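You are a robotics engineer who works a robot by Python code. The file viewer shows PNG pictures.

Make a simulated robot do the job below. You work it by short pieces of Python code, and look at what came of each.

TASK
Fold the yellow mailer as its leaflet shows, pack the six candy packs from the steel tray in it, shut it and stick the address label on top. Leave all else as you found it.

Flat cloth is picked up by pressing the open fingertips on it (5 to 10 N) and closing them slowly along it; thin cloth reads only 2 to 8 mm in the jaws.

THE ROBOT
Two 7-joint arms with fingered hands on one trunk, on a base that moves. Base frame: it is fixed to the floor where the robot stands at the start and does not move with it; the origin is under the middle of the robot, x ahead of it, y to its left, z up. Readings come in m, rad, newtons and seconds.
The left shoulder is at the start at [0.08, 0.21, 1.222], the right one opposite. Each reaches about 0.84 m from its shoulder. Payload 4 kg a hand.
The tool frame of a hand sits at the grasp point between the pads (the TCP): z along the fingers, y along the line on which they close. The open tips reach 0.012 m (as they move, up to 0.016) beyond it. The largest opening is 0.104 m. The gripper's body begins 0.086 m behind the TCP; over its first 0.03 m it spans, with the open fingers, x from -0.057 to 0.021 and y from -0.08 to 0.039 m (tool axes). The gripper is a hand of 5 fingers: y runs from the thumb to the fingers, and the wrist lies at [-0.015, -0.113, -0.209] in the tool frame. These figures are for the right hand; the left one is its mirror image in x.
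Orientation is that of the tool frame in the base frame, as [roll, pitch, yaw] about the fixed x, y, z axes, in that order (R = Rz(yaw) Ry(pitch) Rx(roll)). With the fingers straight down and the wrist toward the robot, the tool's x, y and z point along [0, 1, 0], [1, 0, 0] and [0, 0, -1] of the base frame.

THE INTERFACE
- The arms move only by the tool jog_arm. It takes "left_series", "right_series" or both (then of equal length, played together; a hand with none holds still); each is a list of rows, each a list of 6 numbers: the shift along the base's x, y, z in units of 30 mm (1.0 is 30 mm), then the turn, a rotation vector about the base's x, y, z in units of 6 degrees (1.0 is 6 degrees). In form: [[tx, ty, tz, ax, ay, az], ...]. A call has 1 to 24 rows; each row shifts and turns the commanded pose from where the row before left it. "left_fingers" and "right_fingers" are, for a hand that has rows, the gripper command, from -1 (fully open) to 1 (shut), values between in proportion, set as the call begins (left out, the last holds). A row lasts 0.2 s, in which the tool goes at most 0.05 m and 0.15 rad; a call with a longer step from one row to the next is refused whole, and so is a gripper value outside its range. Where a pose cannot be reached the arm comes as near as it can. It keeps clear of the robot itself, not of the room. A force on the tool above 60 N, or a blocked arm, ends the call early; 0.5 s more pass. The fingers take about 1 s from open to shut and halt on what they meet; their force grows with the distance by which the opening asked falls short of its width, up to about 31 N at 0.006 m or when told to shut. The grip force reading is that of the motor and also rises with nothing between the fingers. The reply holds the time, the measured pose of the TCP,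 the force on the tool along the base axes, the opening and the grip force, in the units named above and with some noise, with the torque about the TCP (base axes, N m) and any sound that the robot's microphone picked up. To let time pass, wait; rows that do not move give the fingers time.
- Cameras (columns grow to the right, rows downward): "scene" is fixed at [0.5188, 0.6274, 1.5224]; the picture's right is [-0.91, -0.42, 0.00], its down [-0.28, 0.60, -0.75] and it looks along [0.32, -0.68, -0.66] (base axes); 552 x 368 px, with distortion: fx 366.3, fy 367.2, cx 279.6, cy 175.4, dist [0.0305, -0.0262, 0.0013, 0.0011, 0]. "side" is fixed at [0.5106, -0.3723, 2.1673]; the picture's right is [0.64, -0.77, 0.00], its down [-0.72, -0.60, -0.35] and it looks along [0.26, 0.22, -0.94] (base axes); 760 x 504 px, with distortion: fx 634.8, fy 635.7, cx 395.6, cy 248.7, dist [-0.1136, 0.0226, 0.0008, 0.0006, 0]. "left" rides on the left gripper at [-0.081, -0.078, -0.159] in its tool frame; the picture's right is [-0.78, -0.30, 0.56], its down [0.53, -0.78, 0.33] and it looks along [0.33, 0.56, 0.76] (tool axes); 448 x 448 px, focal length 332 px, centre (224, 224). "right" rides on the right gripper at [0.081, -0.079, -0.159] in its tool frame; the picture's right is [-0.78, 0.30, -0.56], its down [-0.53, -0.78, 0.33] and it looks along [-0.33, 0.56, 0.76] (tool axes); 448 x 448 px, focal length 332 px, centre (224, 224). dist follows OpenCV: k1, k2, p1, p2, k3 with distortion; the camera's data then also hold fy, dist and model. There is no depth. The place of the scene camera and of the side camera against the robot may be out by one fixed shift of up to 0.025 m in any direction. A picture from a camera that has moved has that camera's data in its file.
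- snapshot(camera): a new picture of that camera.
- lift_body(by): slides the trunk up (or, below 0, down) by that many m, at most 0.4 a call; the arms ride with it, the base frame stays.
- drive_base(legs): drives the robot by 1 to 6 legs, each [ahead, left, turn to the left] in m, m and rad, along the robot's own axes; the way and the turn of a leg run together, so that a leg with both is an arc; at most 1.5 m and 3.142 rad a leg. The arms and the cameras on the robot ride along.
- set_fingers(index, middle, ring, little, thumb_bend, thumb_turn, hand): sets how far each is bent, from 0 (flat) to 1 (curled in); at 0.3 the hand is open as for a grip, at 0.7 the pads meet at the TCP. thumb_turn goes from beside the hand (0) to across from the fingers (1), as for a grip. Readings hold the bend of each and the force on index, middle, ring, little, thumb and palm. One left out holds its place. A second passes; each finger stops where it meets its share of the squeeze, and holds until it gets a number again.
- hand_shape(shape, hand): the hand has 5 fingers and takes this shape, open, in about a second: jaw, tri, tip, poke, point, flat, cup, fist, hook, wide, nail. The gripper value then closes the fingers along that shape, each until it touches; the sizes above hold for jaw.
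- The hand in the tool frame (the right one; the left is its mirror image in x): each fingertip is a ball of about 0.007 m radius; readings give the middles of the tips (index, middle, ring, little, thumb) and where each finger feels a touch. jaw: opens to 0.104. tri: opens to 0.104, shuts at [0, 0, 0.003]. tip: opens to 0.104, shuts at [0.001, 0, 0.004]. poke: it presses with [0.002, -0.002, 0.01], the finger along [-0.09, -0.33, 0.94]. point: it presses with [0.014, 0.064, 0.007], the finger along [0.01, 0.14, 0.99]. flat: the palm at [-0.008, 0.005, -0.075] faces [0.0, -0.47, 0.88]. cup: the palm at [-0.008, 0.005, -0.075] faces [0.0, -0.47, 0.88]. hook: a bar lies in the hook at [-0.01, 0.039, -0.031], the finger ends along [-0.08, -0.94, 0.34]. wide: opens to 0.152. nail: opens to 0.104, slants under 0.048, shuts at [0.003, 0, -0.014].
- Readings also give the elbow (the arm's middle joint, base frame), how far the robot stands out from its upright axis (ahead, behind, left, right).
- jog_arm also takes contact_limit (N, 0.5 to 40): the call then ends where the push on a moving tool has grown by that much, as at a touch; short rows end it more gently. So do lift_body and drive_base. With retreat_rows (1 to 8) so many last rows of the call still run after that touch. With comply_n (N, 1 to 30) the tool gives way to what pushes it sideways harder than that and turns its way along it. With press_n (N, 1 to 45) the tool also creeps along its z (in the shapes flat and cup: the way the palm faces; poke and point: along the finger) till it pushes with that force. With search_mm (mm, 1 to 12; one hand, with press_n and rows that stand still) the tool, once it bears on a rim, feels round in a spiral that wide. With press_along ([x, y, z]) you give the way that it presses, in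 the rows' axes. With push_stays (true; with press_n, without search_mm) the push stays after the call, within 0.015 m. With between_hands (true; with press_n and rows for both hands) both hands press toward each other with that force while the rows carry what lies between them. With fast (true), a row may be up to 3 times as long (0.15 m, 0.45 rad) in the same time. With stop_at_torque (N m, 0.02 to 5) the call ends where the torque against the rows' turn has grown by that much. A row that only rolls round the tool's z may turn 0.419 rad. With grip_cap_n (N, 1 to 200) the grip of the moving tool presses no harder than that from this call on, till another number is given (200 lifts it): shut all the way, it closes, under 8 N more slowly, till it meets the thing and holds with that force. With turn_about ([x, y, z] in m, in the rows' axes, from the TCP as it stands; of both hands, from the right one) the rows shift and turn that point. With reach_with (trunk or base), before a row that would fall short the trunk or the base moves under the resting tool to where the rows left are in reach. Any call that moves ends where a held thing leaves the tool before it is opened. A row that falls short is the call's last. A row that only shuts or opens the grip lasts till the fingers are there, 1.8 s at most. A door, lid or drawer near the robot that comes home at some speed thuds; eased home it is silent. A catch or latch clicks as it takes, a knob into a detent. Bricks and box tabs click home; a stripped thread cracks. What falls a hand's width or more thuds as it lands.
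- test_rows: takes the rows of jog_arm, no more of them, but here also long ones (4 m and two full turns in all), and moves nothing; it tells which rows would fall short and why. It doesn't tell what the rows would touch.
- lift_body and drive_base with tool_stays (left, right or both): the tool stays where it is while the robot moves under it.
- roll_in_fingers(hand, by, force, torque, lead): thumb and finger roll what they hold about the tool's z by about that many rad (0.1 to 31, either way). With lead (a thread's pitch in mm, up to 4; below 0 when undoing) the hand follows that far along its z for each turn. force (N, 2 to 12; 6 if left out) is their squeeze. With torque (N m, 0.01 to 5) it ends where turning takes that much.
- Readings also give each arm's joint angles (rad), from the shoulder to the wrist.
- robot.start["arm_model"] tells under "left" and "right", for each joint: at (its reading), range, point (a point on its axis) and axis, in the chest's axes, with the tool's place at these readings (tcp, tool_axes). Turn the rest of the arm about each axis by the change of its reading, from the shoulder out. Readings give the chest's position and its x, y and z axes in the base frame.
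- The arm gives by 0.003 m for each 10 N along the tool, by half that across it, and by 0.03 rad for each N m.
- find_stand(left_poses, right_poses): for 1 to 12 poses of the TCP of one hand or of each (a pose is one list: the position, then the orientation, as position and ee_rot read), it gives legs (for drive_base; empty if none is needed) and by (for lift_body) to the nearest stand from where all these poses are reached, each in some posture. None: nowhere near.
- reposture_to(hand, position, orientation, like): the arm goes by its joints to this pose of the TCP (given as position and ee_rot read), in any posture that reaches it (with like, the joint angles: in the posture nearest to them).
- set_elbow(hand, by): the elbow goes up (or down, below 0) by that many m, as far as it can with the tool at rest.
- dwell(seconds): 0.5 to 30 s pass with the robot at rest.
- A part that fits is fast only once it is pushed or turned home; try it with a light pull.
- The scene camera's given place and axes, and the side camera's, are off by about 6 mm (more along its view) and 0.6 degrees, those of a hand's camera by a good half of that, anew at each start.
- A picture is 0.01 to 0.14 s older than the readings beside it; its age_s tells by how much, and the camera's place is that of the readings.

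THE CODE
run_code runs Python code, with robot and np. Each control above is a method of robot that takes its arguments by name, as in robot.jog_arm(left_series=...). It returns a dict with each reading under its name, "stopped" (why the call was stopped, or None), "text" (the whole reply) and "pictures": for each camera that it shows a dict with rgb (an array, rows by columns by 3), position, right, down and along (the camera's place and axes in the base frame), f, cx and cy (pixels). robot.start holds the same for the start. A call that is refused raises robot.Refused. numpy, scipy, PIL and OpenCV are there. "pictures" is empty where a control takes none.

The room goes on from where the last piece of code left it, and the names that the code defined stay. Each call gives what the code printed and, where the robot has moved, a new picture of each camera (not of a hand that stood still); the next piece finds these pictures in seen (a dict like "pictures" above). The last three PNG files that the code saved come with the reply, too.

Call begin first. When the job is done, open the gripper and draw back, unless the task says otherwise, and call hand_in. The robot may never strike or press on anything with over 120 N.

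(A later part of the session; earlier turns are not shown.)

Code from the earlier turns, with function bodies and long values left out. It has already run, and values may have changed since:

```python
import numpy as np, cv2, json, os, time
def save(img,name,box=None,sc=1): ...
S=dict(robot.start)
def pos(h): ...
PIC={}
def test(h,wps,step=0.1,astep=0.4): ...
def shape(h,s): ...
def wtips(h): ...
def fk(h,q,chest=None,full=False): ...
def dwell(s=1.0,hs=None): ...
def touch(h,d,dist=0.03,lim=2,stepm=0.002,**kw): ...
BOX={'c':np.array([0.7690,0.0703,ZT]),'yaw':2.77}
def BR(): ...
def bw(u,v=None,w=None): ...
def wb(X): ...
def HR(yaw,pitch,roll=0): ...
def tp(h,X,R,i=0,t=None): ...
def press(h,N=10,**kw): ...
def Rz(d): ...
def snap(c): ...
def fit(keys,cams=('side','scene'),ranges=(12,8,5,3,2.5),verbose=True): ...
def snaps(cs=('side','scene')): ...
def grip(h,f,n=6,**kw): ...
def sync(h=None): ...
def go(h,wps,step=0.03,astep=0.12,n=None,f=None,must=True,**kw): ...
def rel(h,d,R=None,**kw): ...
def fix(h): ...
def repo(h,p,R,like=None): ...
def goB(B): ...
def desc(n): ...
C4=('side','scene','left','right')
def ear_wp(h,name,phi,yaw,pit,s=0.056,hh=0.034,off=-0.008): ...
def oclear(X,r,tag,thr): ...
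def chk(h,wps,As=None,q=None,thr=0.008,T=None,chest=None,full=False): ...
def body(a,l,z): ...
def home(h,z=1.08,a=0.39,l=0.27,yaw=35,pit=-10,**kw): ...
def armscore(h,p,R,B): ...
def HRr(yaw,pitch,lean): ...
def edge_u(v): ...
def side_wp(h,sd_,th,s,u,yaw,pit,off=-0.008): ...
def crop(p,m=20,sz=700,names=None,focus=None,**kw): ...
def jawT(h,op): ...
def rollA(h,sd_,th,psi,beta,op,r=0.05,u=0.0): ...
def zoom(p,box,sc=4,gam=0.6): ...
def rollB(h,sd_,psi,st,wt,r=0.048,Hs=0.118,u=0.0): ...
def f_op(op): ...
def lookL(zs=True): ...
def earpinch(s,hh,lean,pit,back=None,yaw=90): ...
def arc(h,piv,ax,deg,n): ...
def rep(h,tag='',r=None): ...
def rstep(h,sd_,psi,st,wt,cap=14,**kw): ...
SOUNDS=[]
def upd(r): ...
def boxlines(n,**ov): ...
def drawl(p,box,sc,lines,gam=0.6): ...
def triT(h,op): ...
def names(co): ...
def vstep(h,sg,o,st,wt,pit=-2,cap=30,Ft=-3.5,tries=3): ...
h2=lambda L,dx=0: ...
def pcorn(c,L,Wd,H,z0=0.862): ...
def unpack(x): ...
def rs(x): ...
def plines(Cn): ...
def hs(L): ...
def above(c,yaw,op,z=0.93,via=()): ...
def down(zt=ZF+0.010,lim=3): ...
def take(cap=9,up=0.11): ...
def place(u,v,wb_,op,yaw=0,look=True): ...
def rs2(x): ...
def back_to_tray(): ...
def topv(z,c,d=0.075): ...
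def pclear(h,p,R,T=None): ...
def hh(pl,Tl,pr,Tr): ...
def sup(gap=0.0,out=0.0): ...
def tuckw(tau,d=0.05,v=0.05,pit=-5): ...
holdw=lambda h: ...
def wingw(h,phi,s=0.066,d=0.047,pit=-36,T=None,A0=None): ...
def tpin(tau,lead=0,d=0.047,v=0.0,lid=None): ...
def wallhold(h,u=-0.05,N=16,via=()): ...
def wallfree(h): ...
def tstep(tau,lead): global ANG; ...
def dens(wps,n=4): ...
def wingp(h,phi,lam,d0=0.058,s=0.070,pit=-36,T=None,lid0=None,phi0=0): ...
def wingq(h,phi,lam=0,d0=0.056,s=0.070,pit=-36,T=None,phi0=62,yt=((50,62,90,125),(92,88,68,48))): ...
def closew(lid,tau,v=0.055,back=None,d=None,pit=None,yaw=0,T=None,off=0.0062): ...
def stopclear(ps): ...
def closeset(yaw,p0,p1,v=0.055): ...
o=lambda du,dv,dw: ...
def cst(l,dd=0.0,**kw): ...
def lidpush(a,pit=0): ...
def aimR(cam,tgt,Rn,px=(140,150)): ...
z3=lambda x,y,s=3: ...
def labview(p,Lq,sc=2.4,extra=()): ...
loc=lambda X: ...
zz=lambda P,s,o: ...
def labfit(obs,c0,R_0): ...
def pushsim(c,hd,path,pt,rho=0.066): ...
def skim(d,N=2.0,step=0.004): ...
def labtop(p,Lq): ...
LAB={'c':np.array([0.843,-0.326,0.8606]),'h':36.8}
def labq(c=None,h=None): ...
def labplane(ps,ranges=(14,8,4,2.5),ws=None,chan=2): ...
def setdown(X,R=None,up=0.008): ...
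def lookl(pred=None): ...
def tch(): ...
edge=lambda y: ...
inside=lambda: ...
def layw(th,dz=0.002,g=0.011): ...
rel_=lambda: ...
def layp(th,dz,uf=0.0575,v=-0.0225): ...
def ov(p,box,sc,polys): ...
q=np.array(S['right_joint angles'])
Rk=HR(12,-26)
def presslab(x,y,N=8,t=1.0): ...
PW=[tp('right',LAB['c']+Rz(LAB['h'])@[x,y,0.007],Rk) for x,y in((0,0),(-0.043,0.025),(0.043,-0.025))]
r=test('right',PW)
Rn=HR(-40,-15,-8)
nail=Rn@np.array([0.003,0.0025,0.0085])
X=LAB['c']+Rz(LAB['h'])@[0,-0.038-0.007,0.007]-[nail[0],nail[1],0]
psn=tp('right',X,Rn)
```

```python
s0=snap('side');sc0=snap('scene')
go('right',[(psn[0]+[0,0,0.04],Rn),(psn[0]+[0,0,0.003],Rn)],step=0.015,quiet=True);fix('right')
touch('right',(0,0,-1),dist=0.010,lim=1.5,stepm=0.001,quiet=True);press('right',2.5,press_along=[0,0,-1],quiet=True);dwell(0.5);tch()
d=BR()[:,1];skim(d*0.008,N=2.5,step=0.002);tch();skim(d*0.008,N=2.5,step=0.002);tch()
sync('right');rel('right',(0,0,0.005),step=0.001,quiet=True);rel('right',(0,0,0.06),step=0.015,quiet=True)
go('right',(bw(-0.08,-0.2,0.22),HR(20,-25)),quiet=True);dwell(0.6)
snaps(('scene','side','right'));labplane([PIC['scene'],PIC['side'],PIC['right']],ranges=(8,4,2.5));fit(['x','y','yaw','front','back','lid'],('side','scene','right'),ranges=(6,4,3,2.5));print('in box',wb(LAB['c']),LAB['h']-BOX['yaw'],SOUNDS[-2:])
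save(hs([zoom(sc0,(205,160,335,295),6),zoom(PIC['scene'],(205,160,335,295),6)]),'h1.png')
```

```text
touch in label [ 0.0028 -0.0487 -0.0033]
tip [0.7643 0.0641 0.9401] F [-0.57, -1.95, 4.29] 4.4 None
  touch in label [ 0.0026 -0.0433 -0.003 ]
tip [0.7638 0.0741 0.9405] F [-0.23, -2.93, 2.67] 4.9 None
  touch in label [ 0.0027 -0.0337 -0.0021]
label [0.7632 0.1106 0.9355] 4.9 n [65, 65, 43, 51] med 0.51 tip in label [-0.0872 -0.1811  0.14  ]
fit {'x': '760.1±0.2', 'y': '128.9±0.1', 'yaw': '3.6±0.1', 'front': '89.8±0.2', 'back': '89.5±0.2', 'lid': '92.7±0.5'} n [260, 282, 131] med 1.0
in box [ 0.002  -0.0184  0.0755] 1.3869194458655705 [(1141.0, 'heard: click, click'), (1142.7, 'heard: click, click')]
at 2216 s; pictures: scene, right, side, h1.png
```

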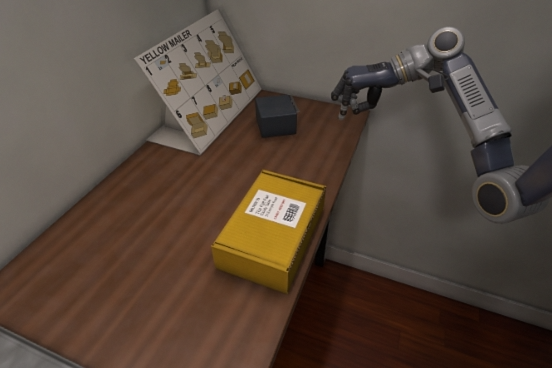

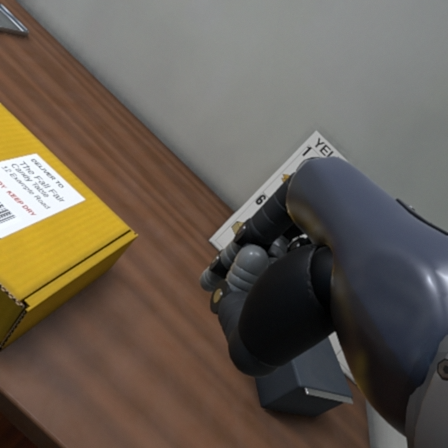

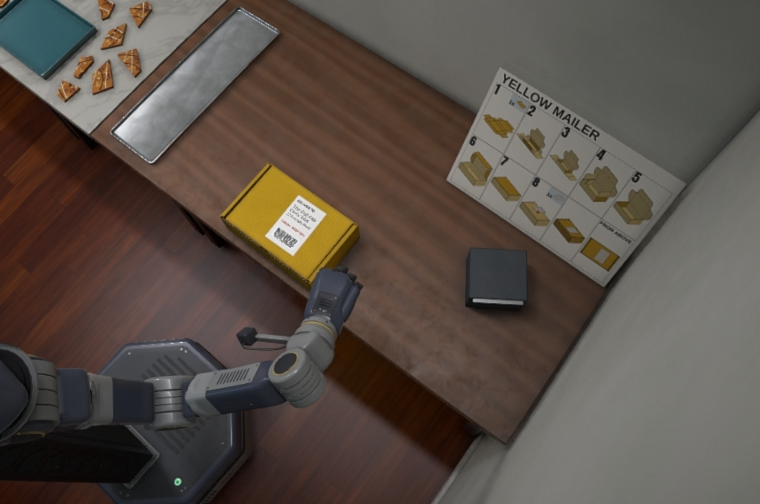

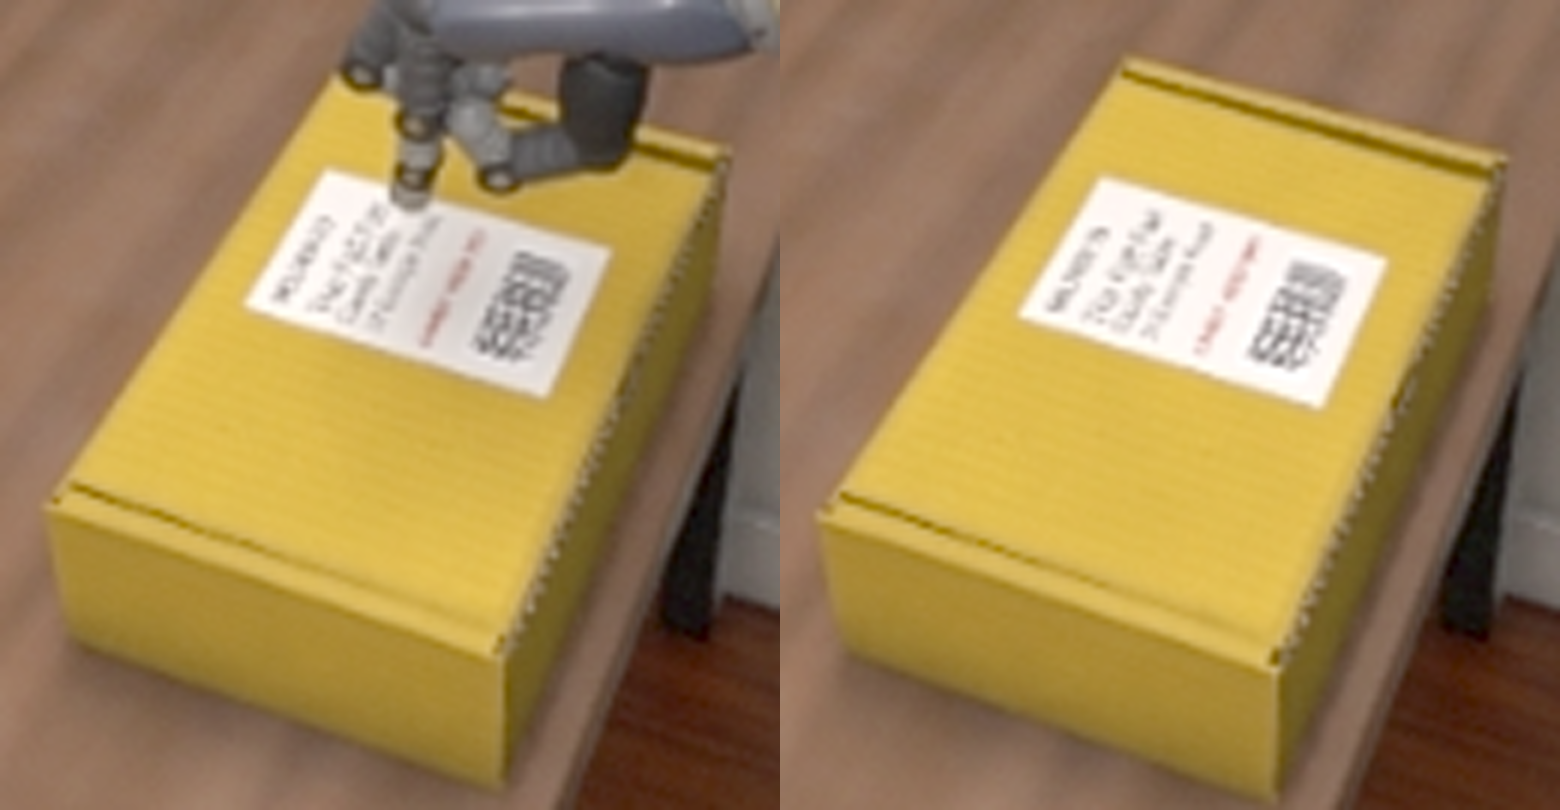

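```python
go('right',(bw(-0.02,-0.05,0.15),Rk),quiet=True)
presslab(0,-0.026,N=8,t=1.0);presslab(0,0,N=10,t=1.5)
rel('right',(0,0,0.06),quiet=True);go('right',(bw(-0.10,-0.17,0.22),HR(20,-25)),quiet=True)
goB([0.03,0.2,0.0,1.33])
for h in ('right','left'): shape(h,'jaw');grip(h,-1,n=5,quiet=True)
dwell(8)
snaps(C4);labplane([PIC['scene'],PIC['side']],ranges=(4,2.5));fit(['x','y','yaw','front','back','lid'],('side','scene'),ranges=(4,3,2.5));print('in box',wb(LAB['c']),LAB['h']-BOX['yaw'],SOUNDS)
print(pos('left'),pos('right'),S['left_gripper_width'],S['right_gripper_width'],'front-edge margin',[round(float(bw(-0.08,v,0)[0]-edge(bw(-0.08,v,0)[1])),4) for v in (-0.124,0.124)])
st0=robot.start['pictures']
save(hs([st0['side']['rgb'],PIC['side']['rgb']]),'h1.png');save(hs([st0['scene']['rgb'],PIC['scene']['rgb']]),'h2.png')
save(hs([zoom(PIC['scene'],(200,160,335,300),6),zoom(PIC['side'],(210,150,370,300),5.6)]),'h3.png')
```

```text
(0, -0.026) [-2.17, -0.42, 7.71] [7.6, 0.0, 0.0, 0.0, 0.0, 0.0] [ 0.0057 -0.0426  0.0793]
(0, 0) [-0.74, -0.95, 9.81] [10.0, 0.0, 0.0, 0.1, 0.0, 0.0] [ 0.008  -0.0203  0.0816]
t=2239.5 L p=[0.3556 0.6515 1.0887] F=[-0.7 -0.2 -0.1] w=0.0044 ff=[0.0, 0.0, 0.0, 0.0, 0.0, 0.1] | R p=[ 0.5306 -0.1303  1.0728] F=[ 0.2 -0.1 -1.1] w=0.0000 ff=[0.0, 0.0, 0.0, 0.0, 0.0, 0.0] 
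   >> stops so far: 1
stand [0.0325 0.2011 0.007  1.3279]
label [0.7631 0.1104 0.9355] 4.8 n [44, 43, 43, 44] med 0.46 tip in label [-0.2012 -0.1964  0.1587]
fit {'x': '759.9±0.2', 'y': '129.0±0.1', 'yaw': '3.5±0.1', 'front': '89.9±0.2', 'back': '90.2±0.3', 'lid': '91.0±0.4'} n [299, 283] med 1.02
in box [ 0.002  -0.0188  0.0755] 1.23558183668972 [(1141.0, 'heard: click, click'), (1142.7, 'heard: click, click')]
[0.3555 0.6535 1.0887] [ 0.5314 -0.1294  1.0714] 0.0968 0.0965 front-edge margin [0.0154, 0.017]
at 2252 s; pictures: scene, right, left, side, h1.png, h2.png, h3.png
```

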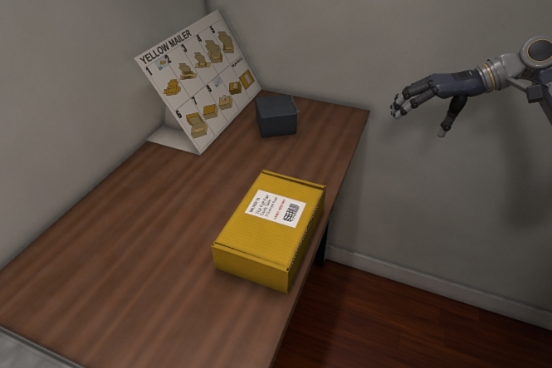

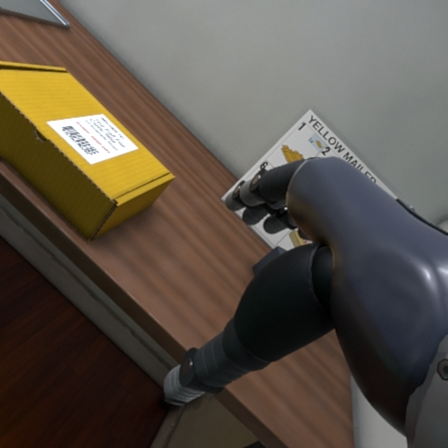

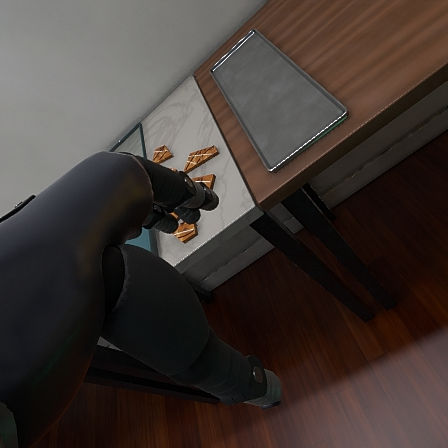

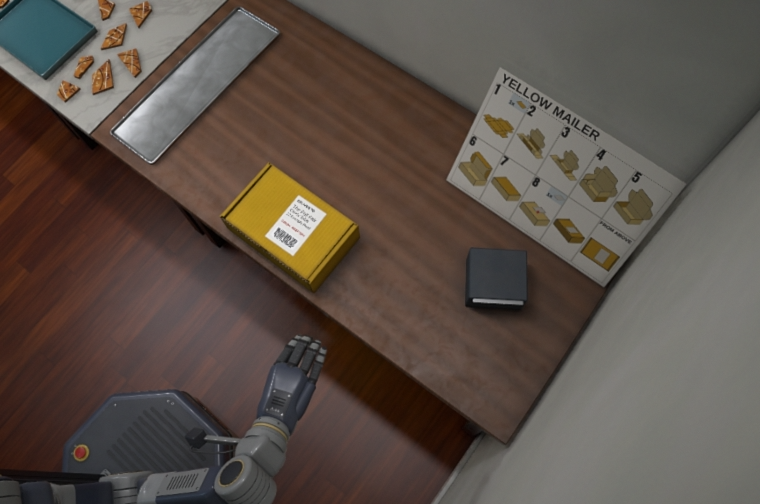

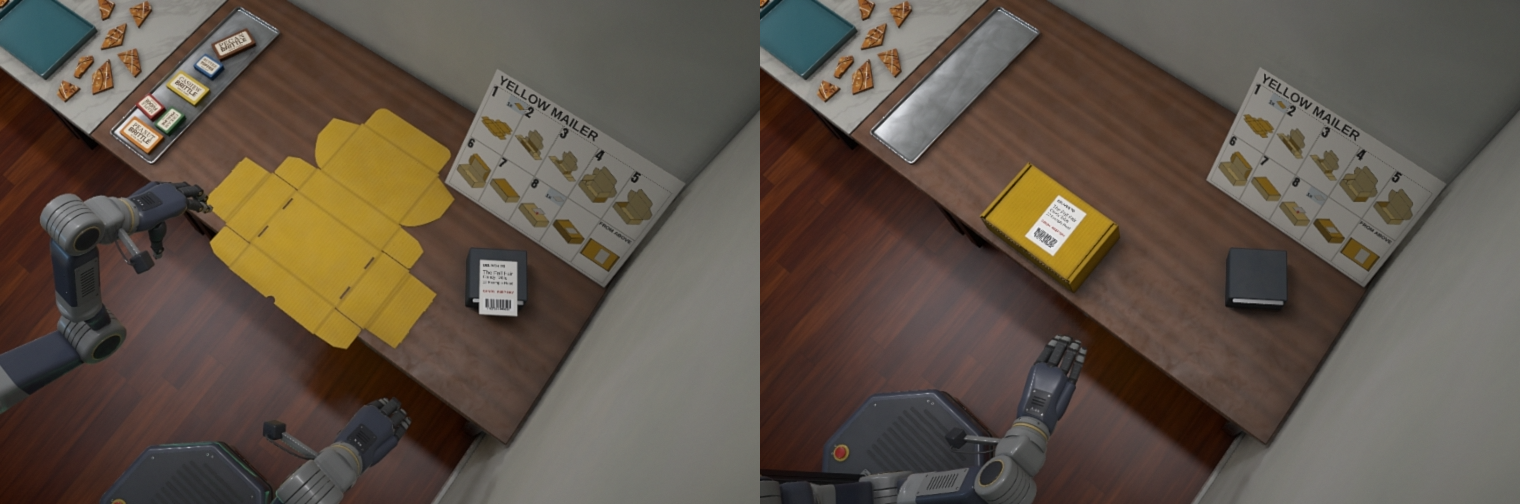

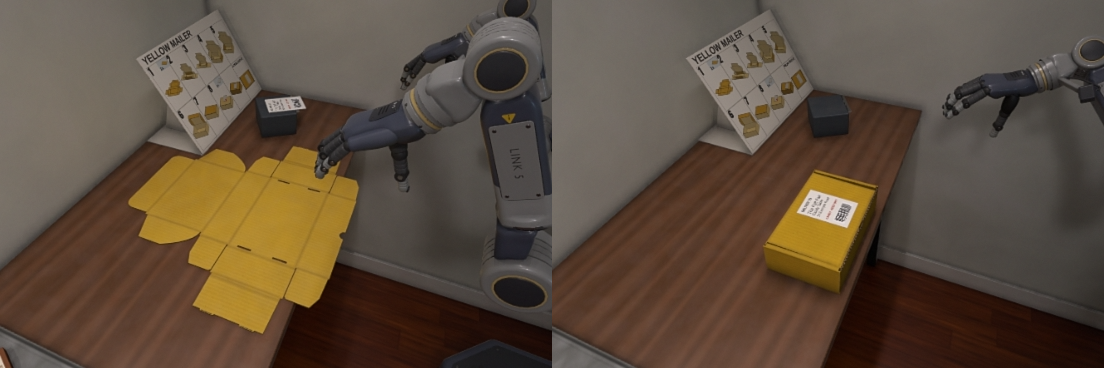

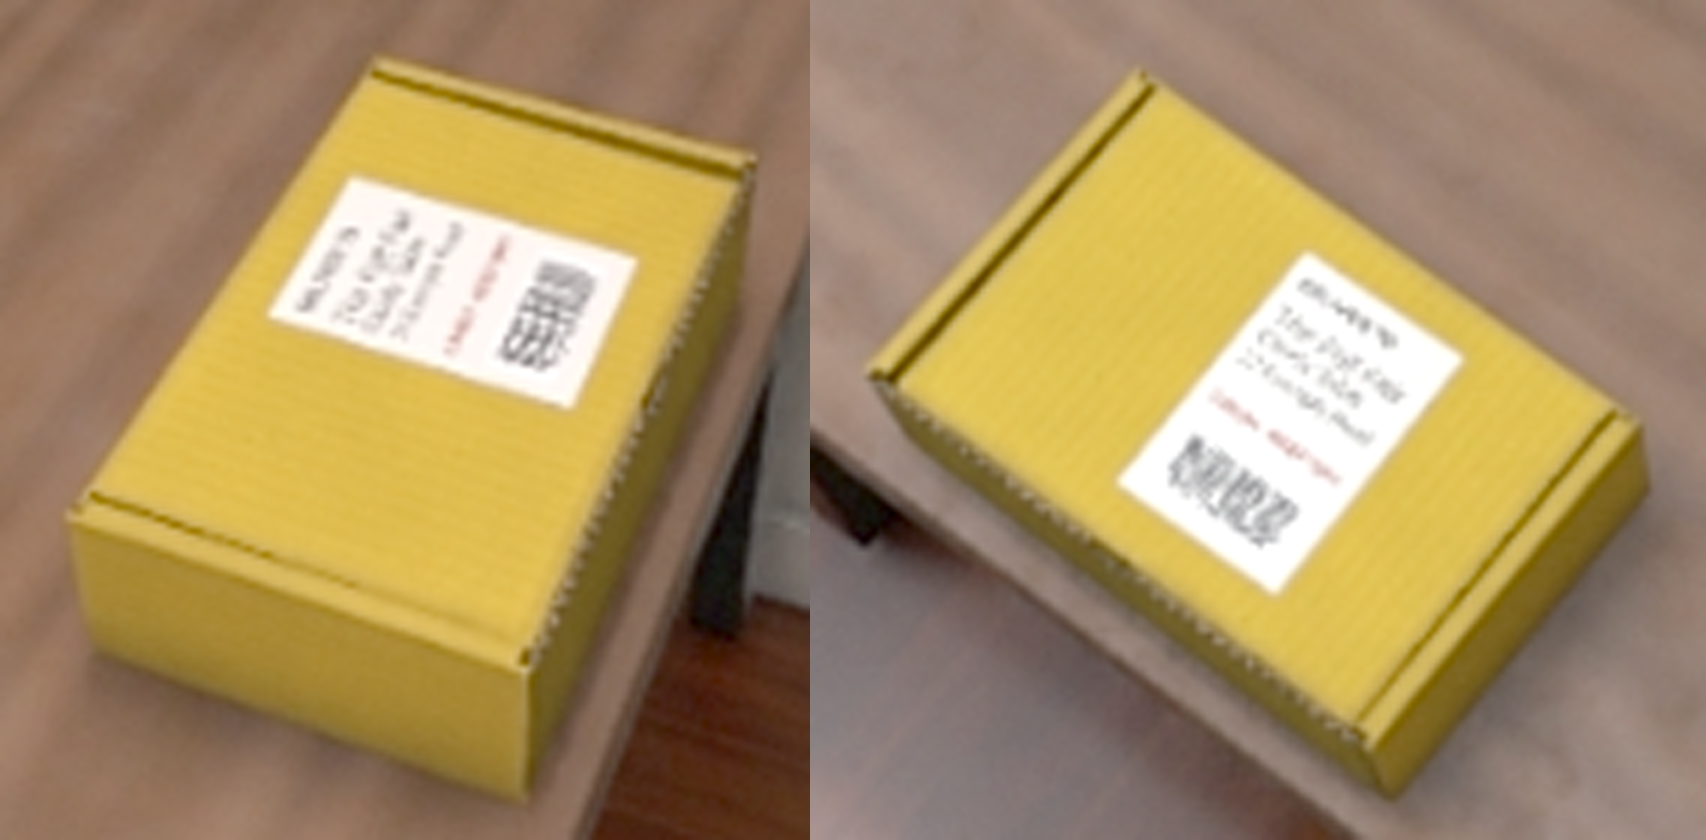

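Request:
hand_in()

```text
Handed in.
```

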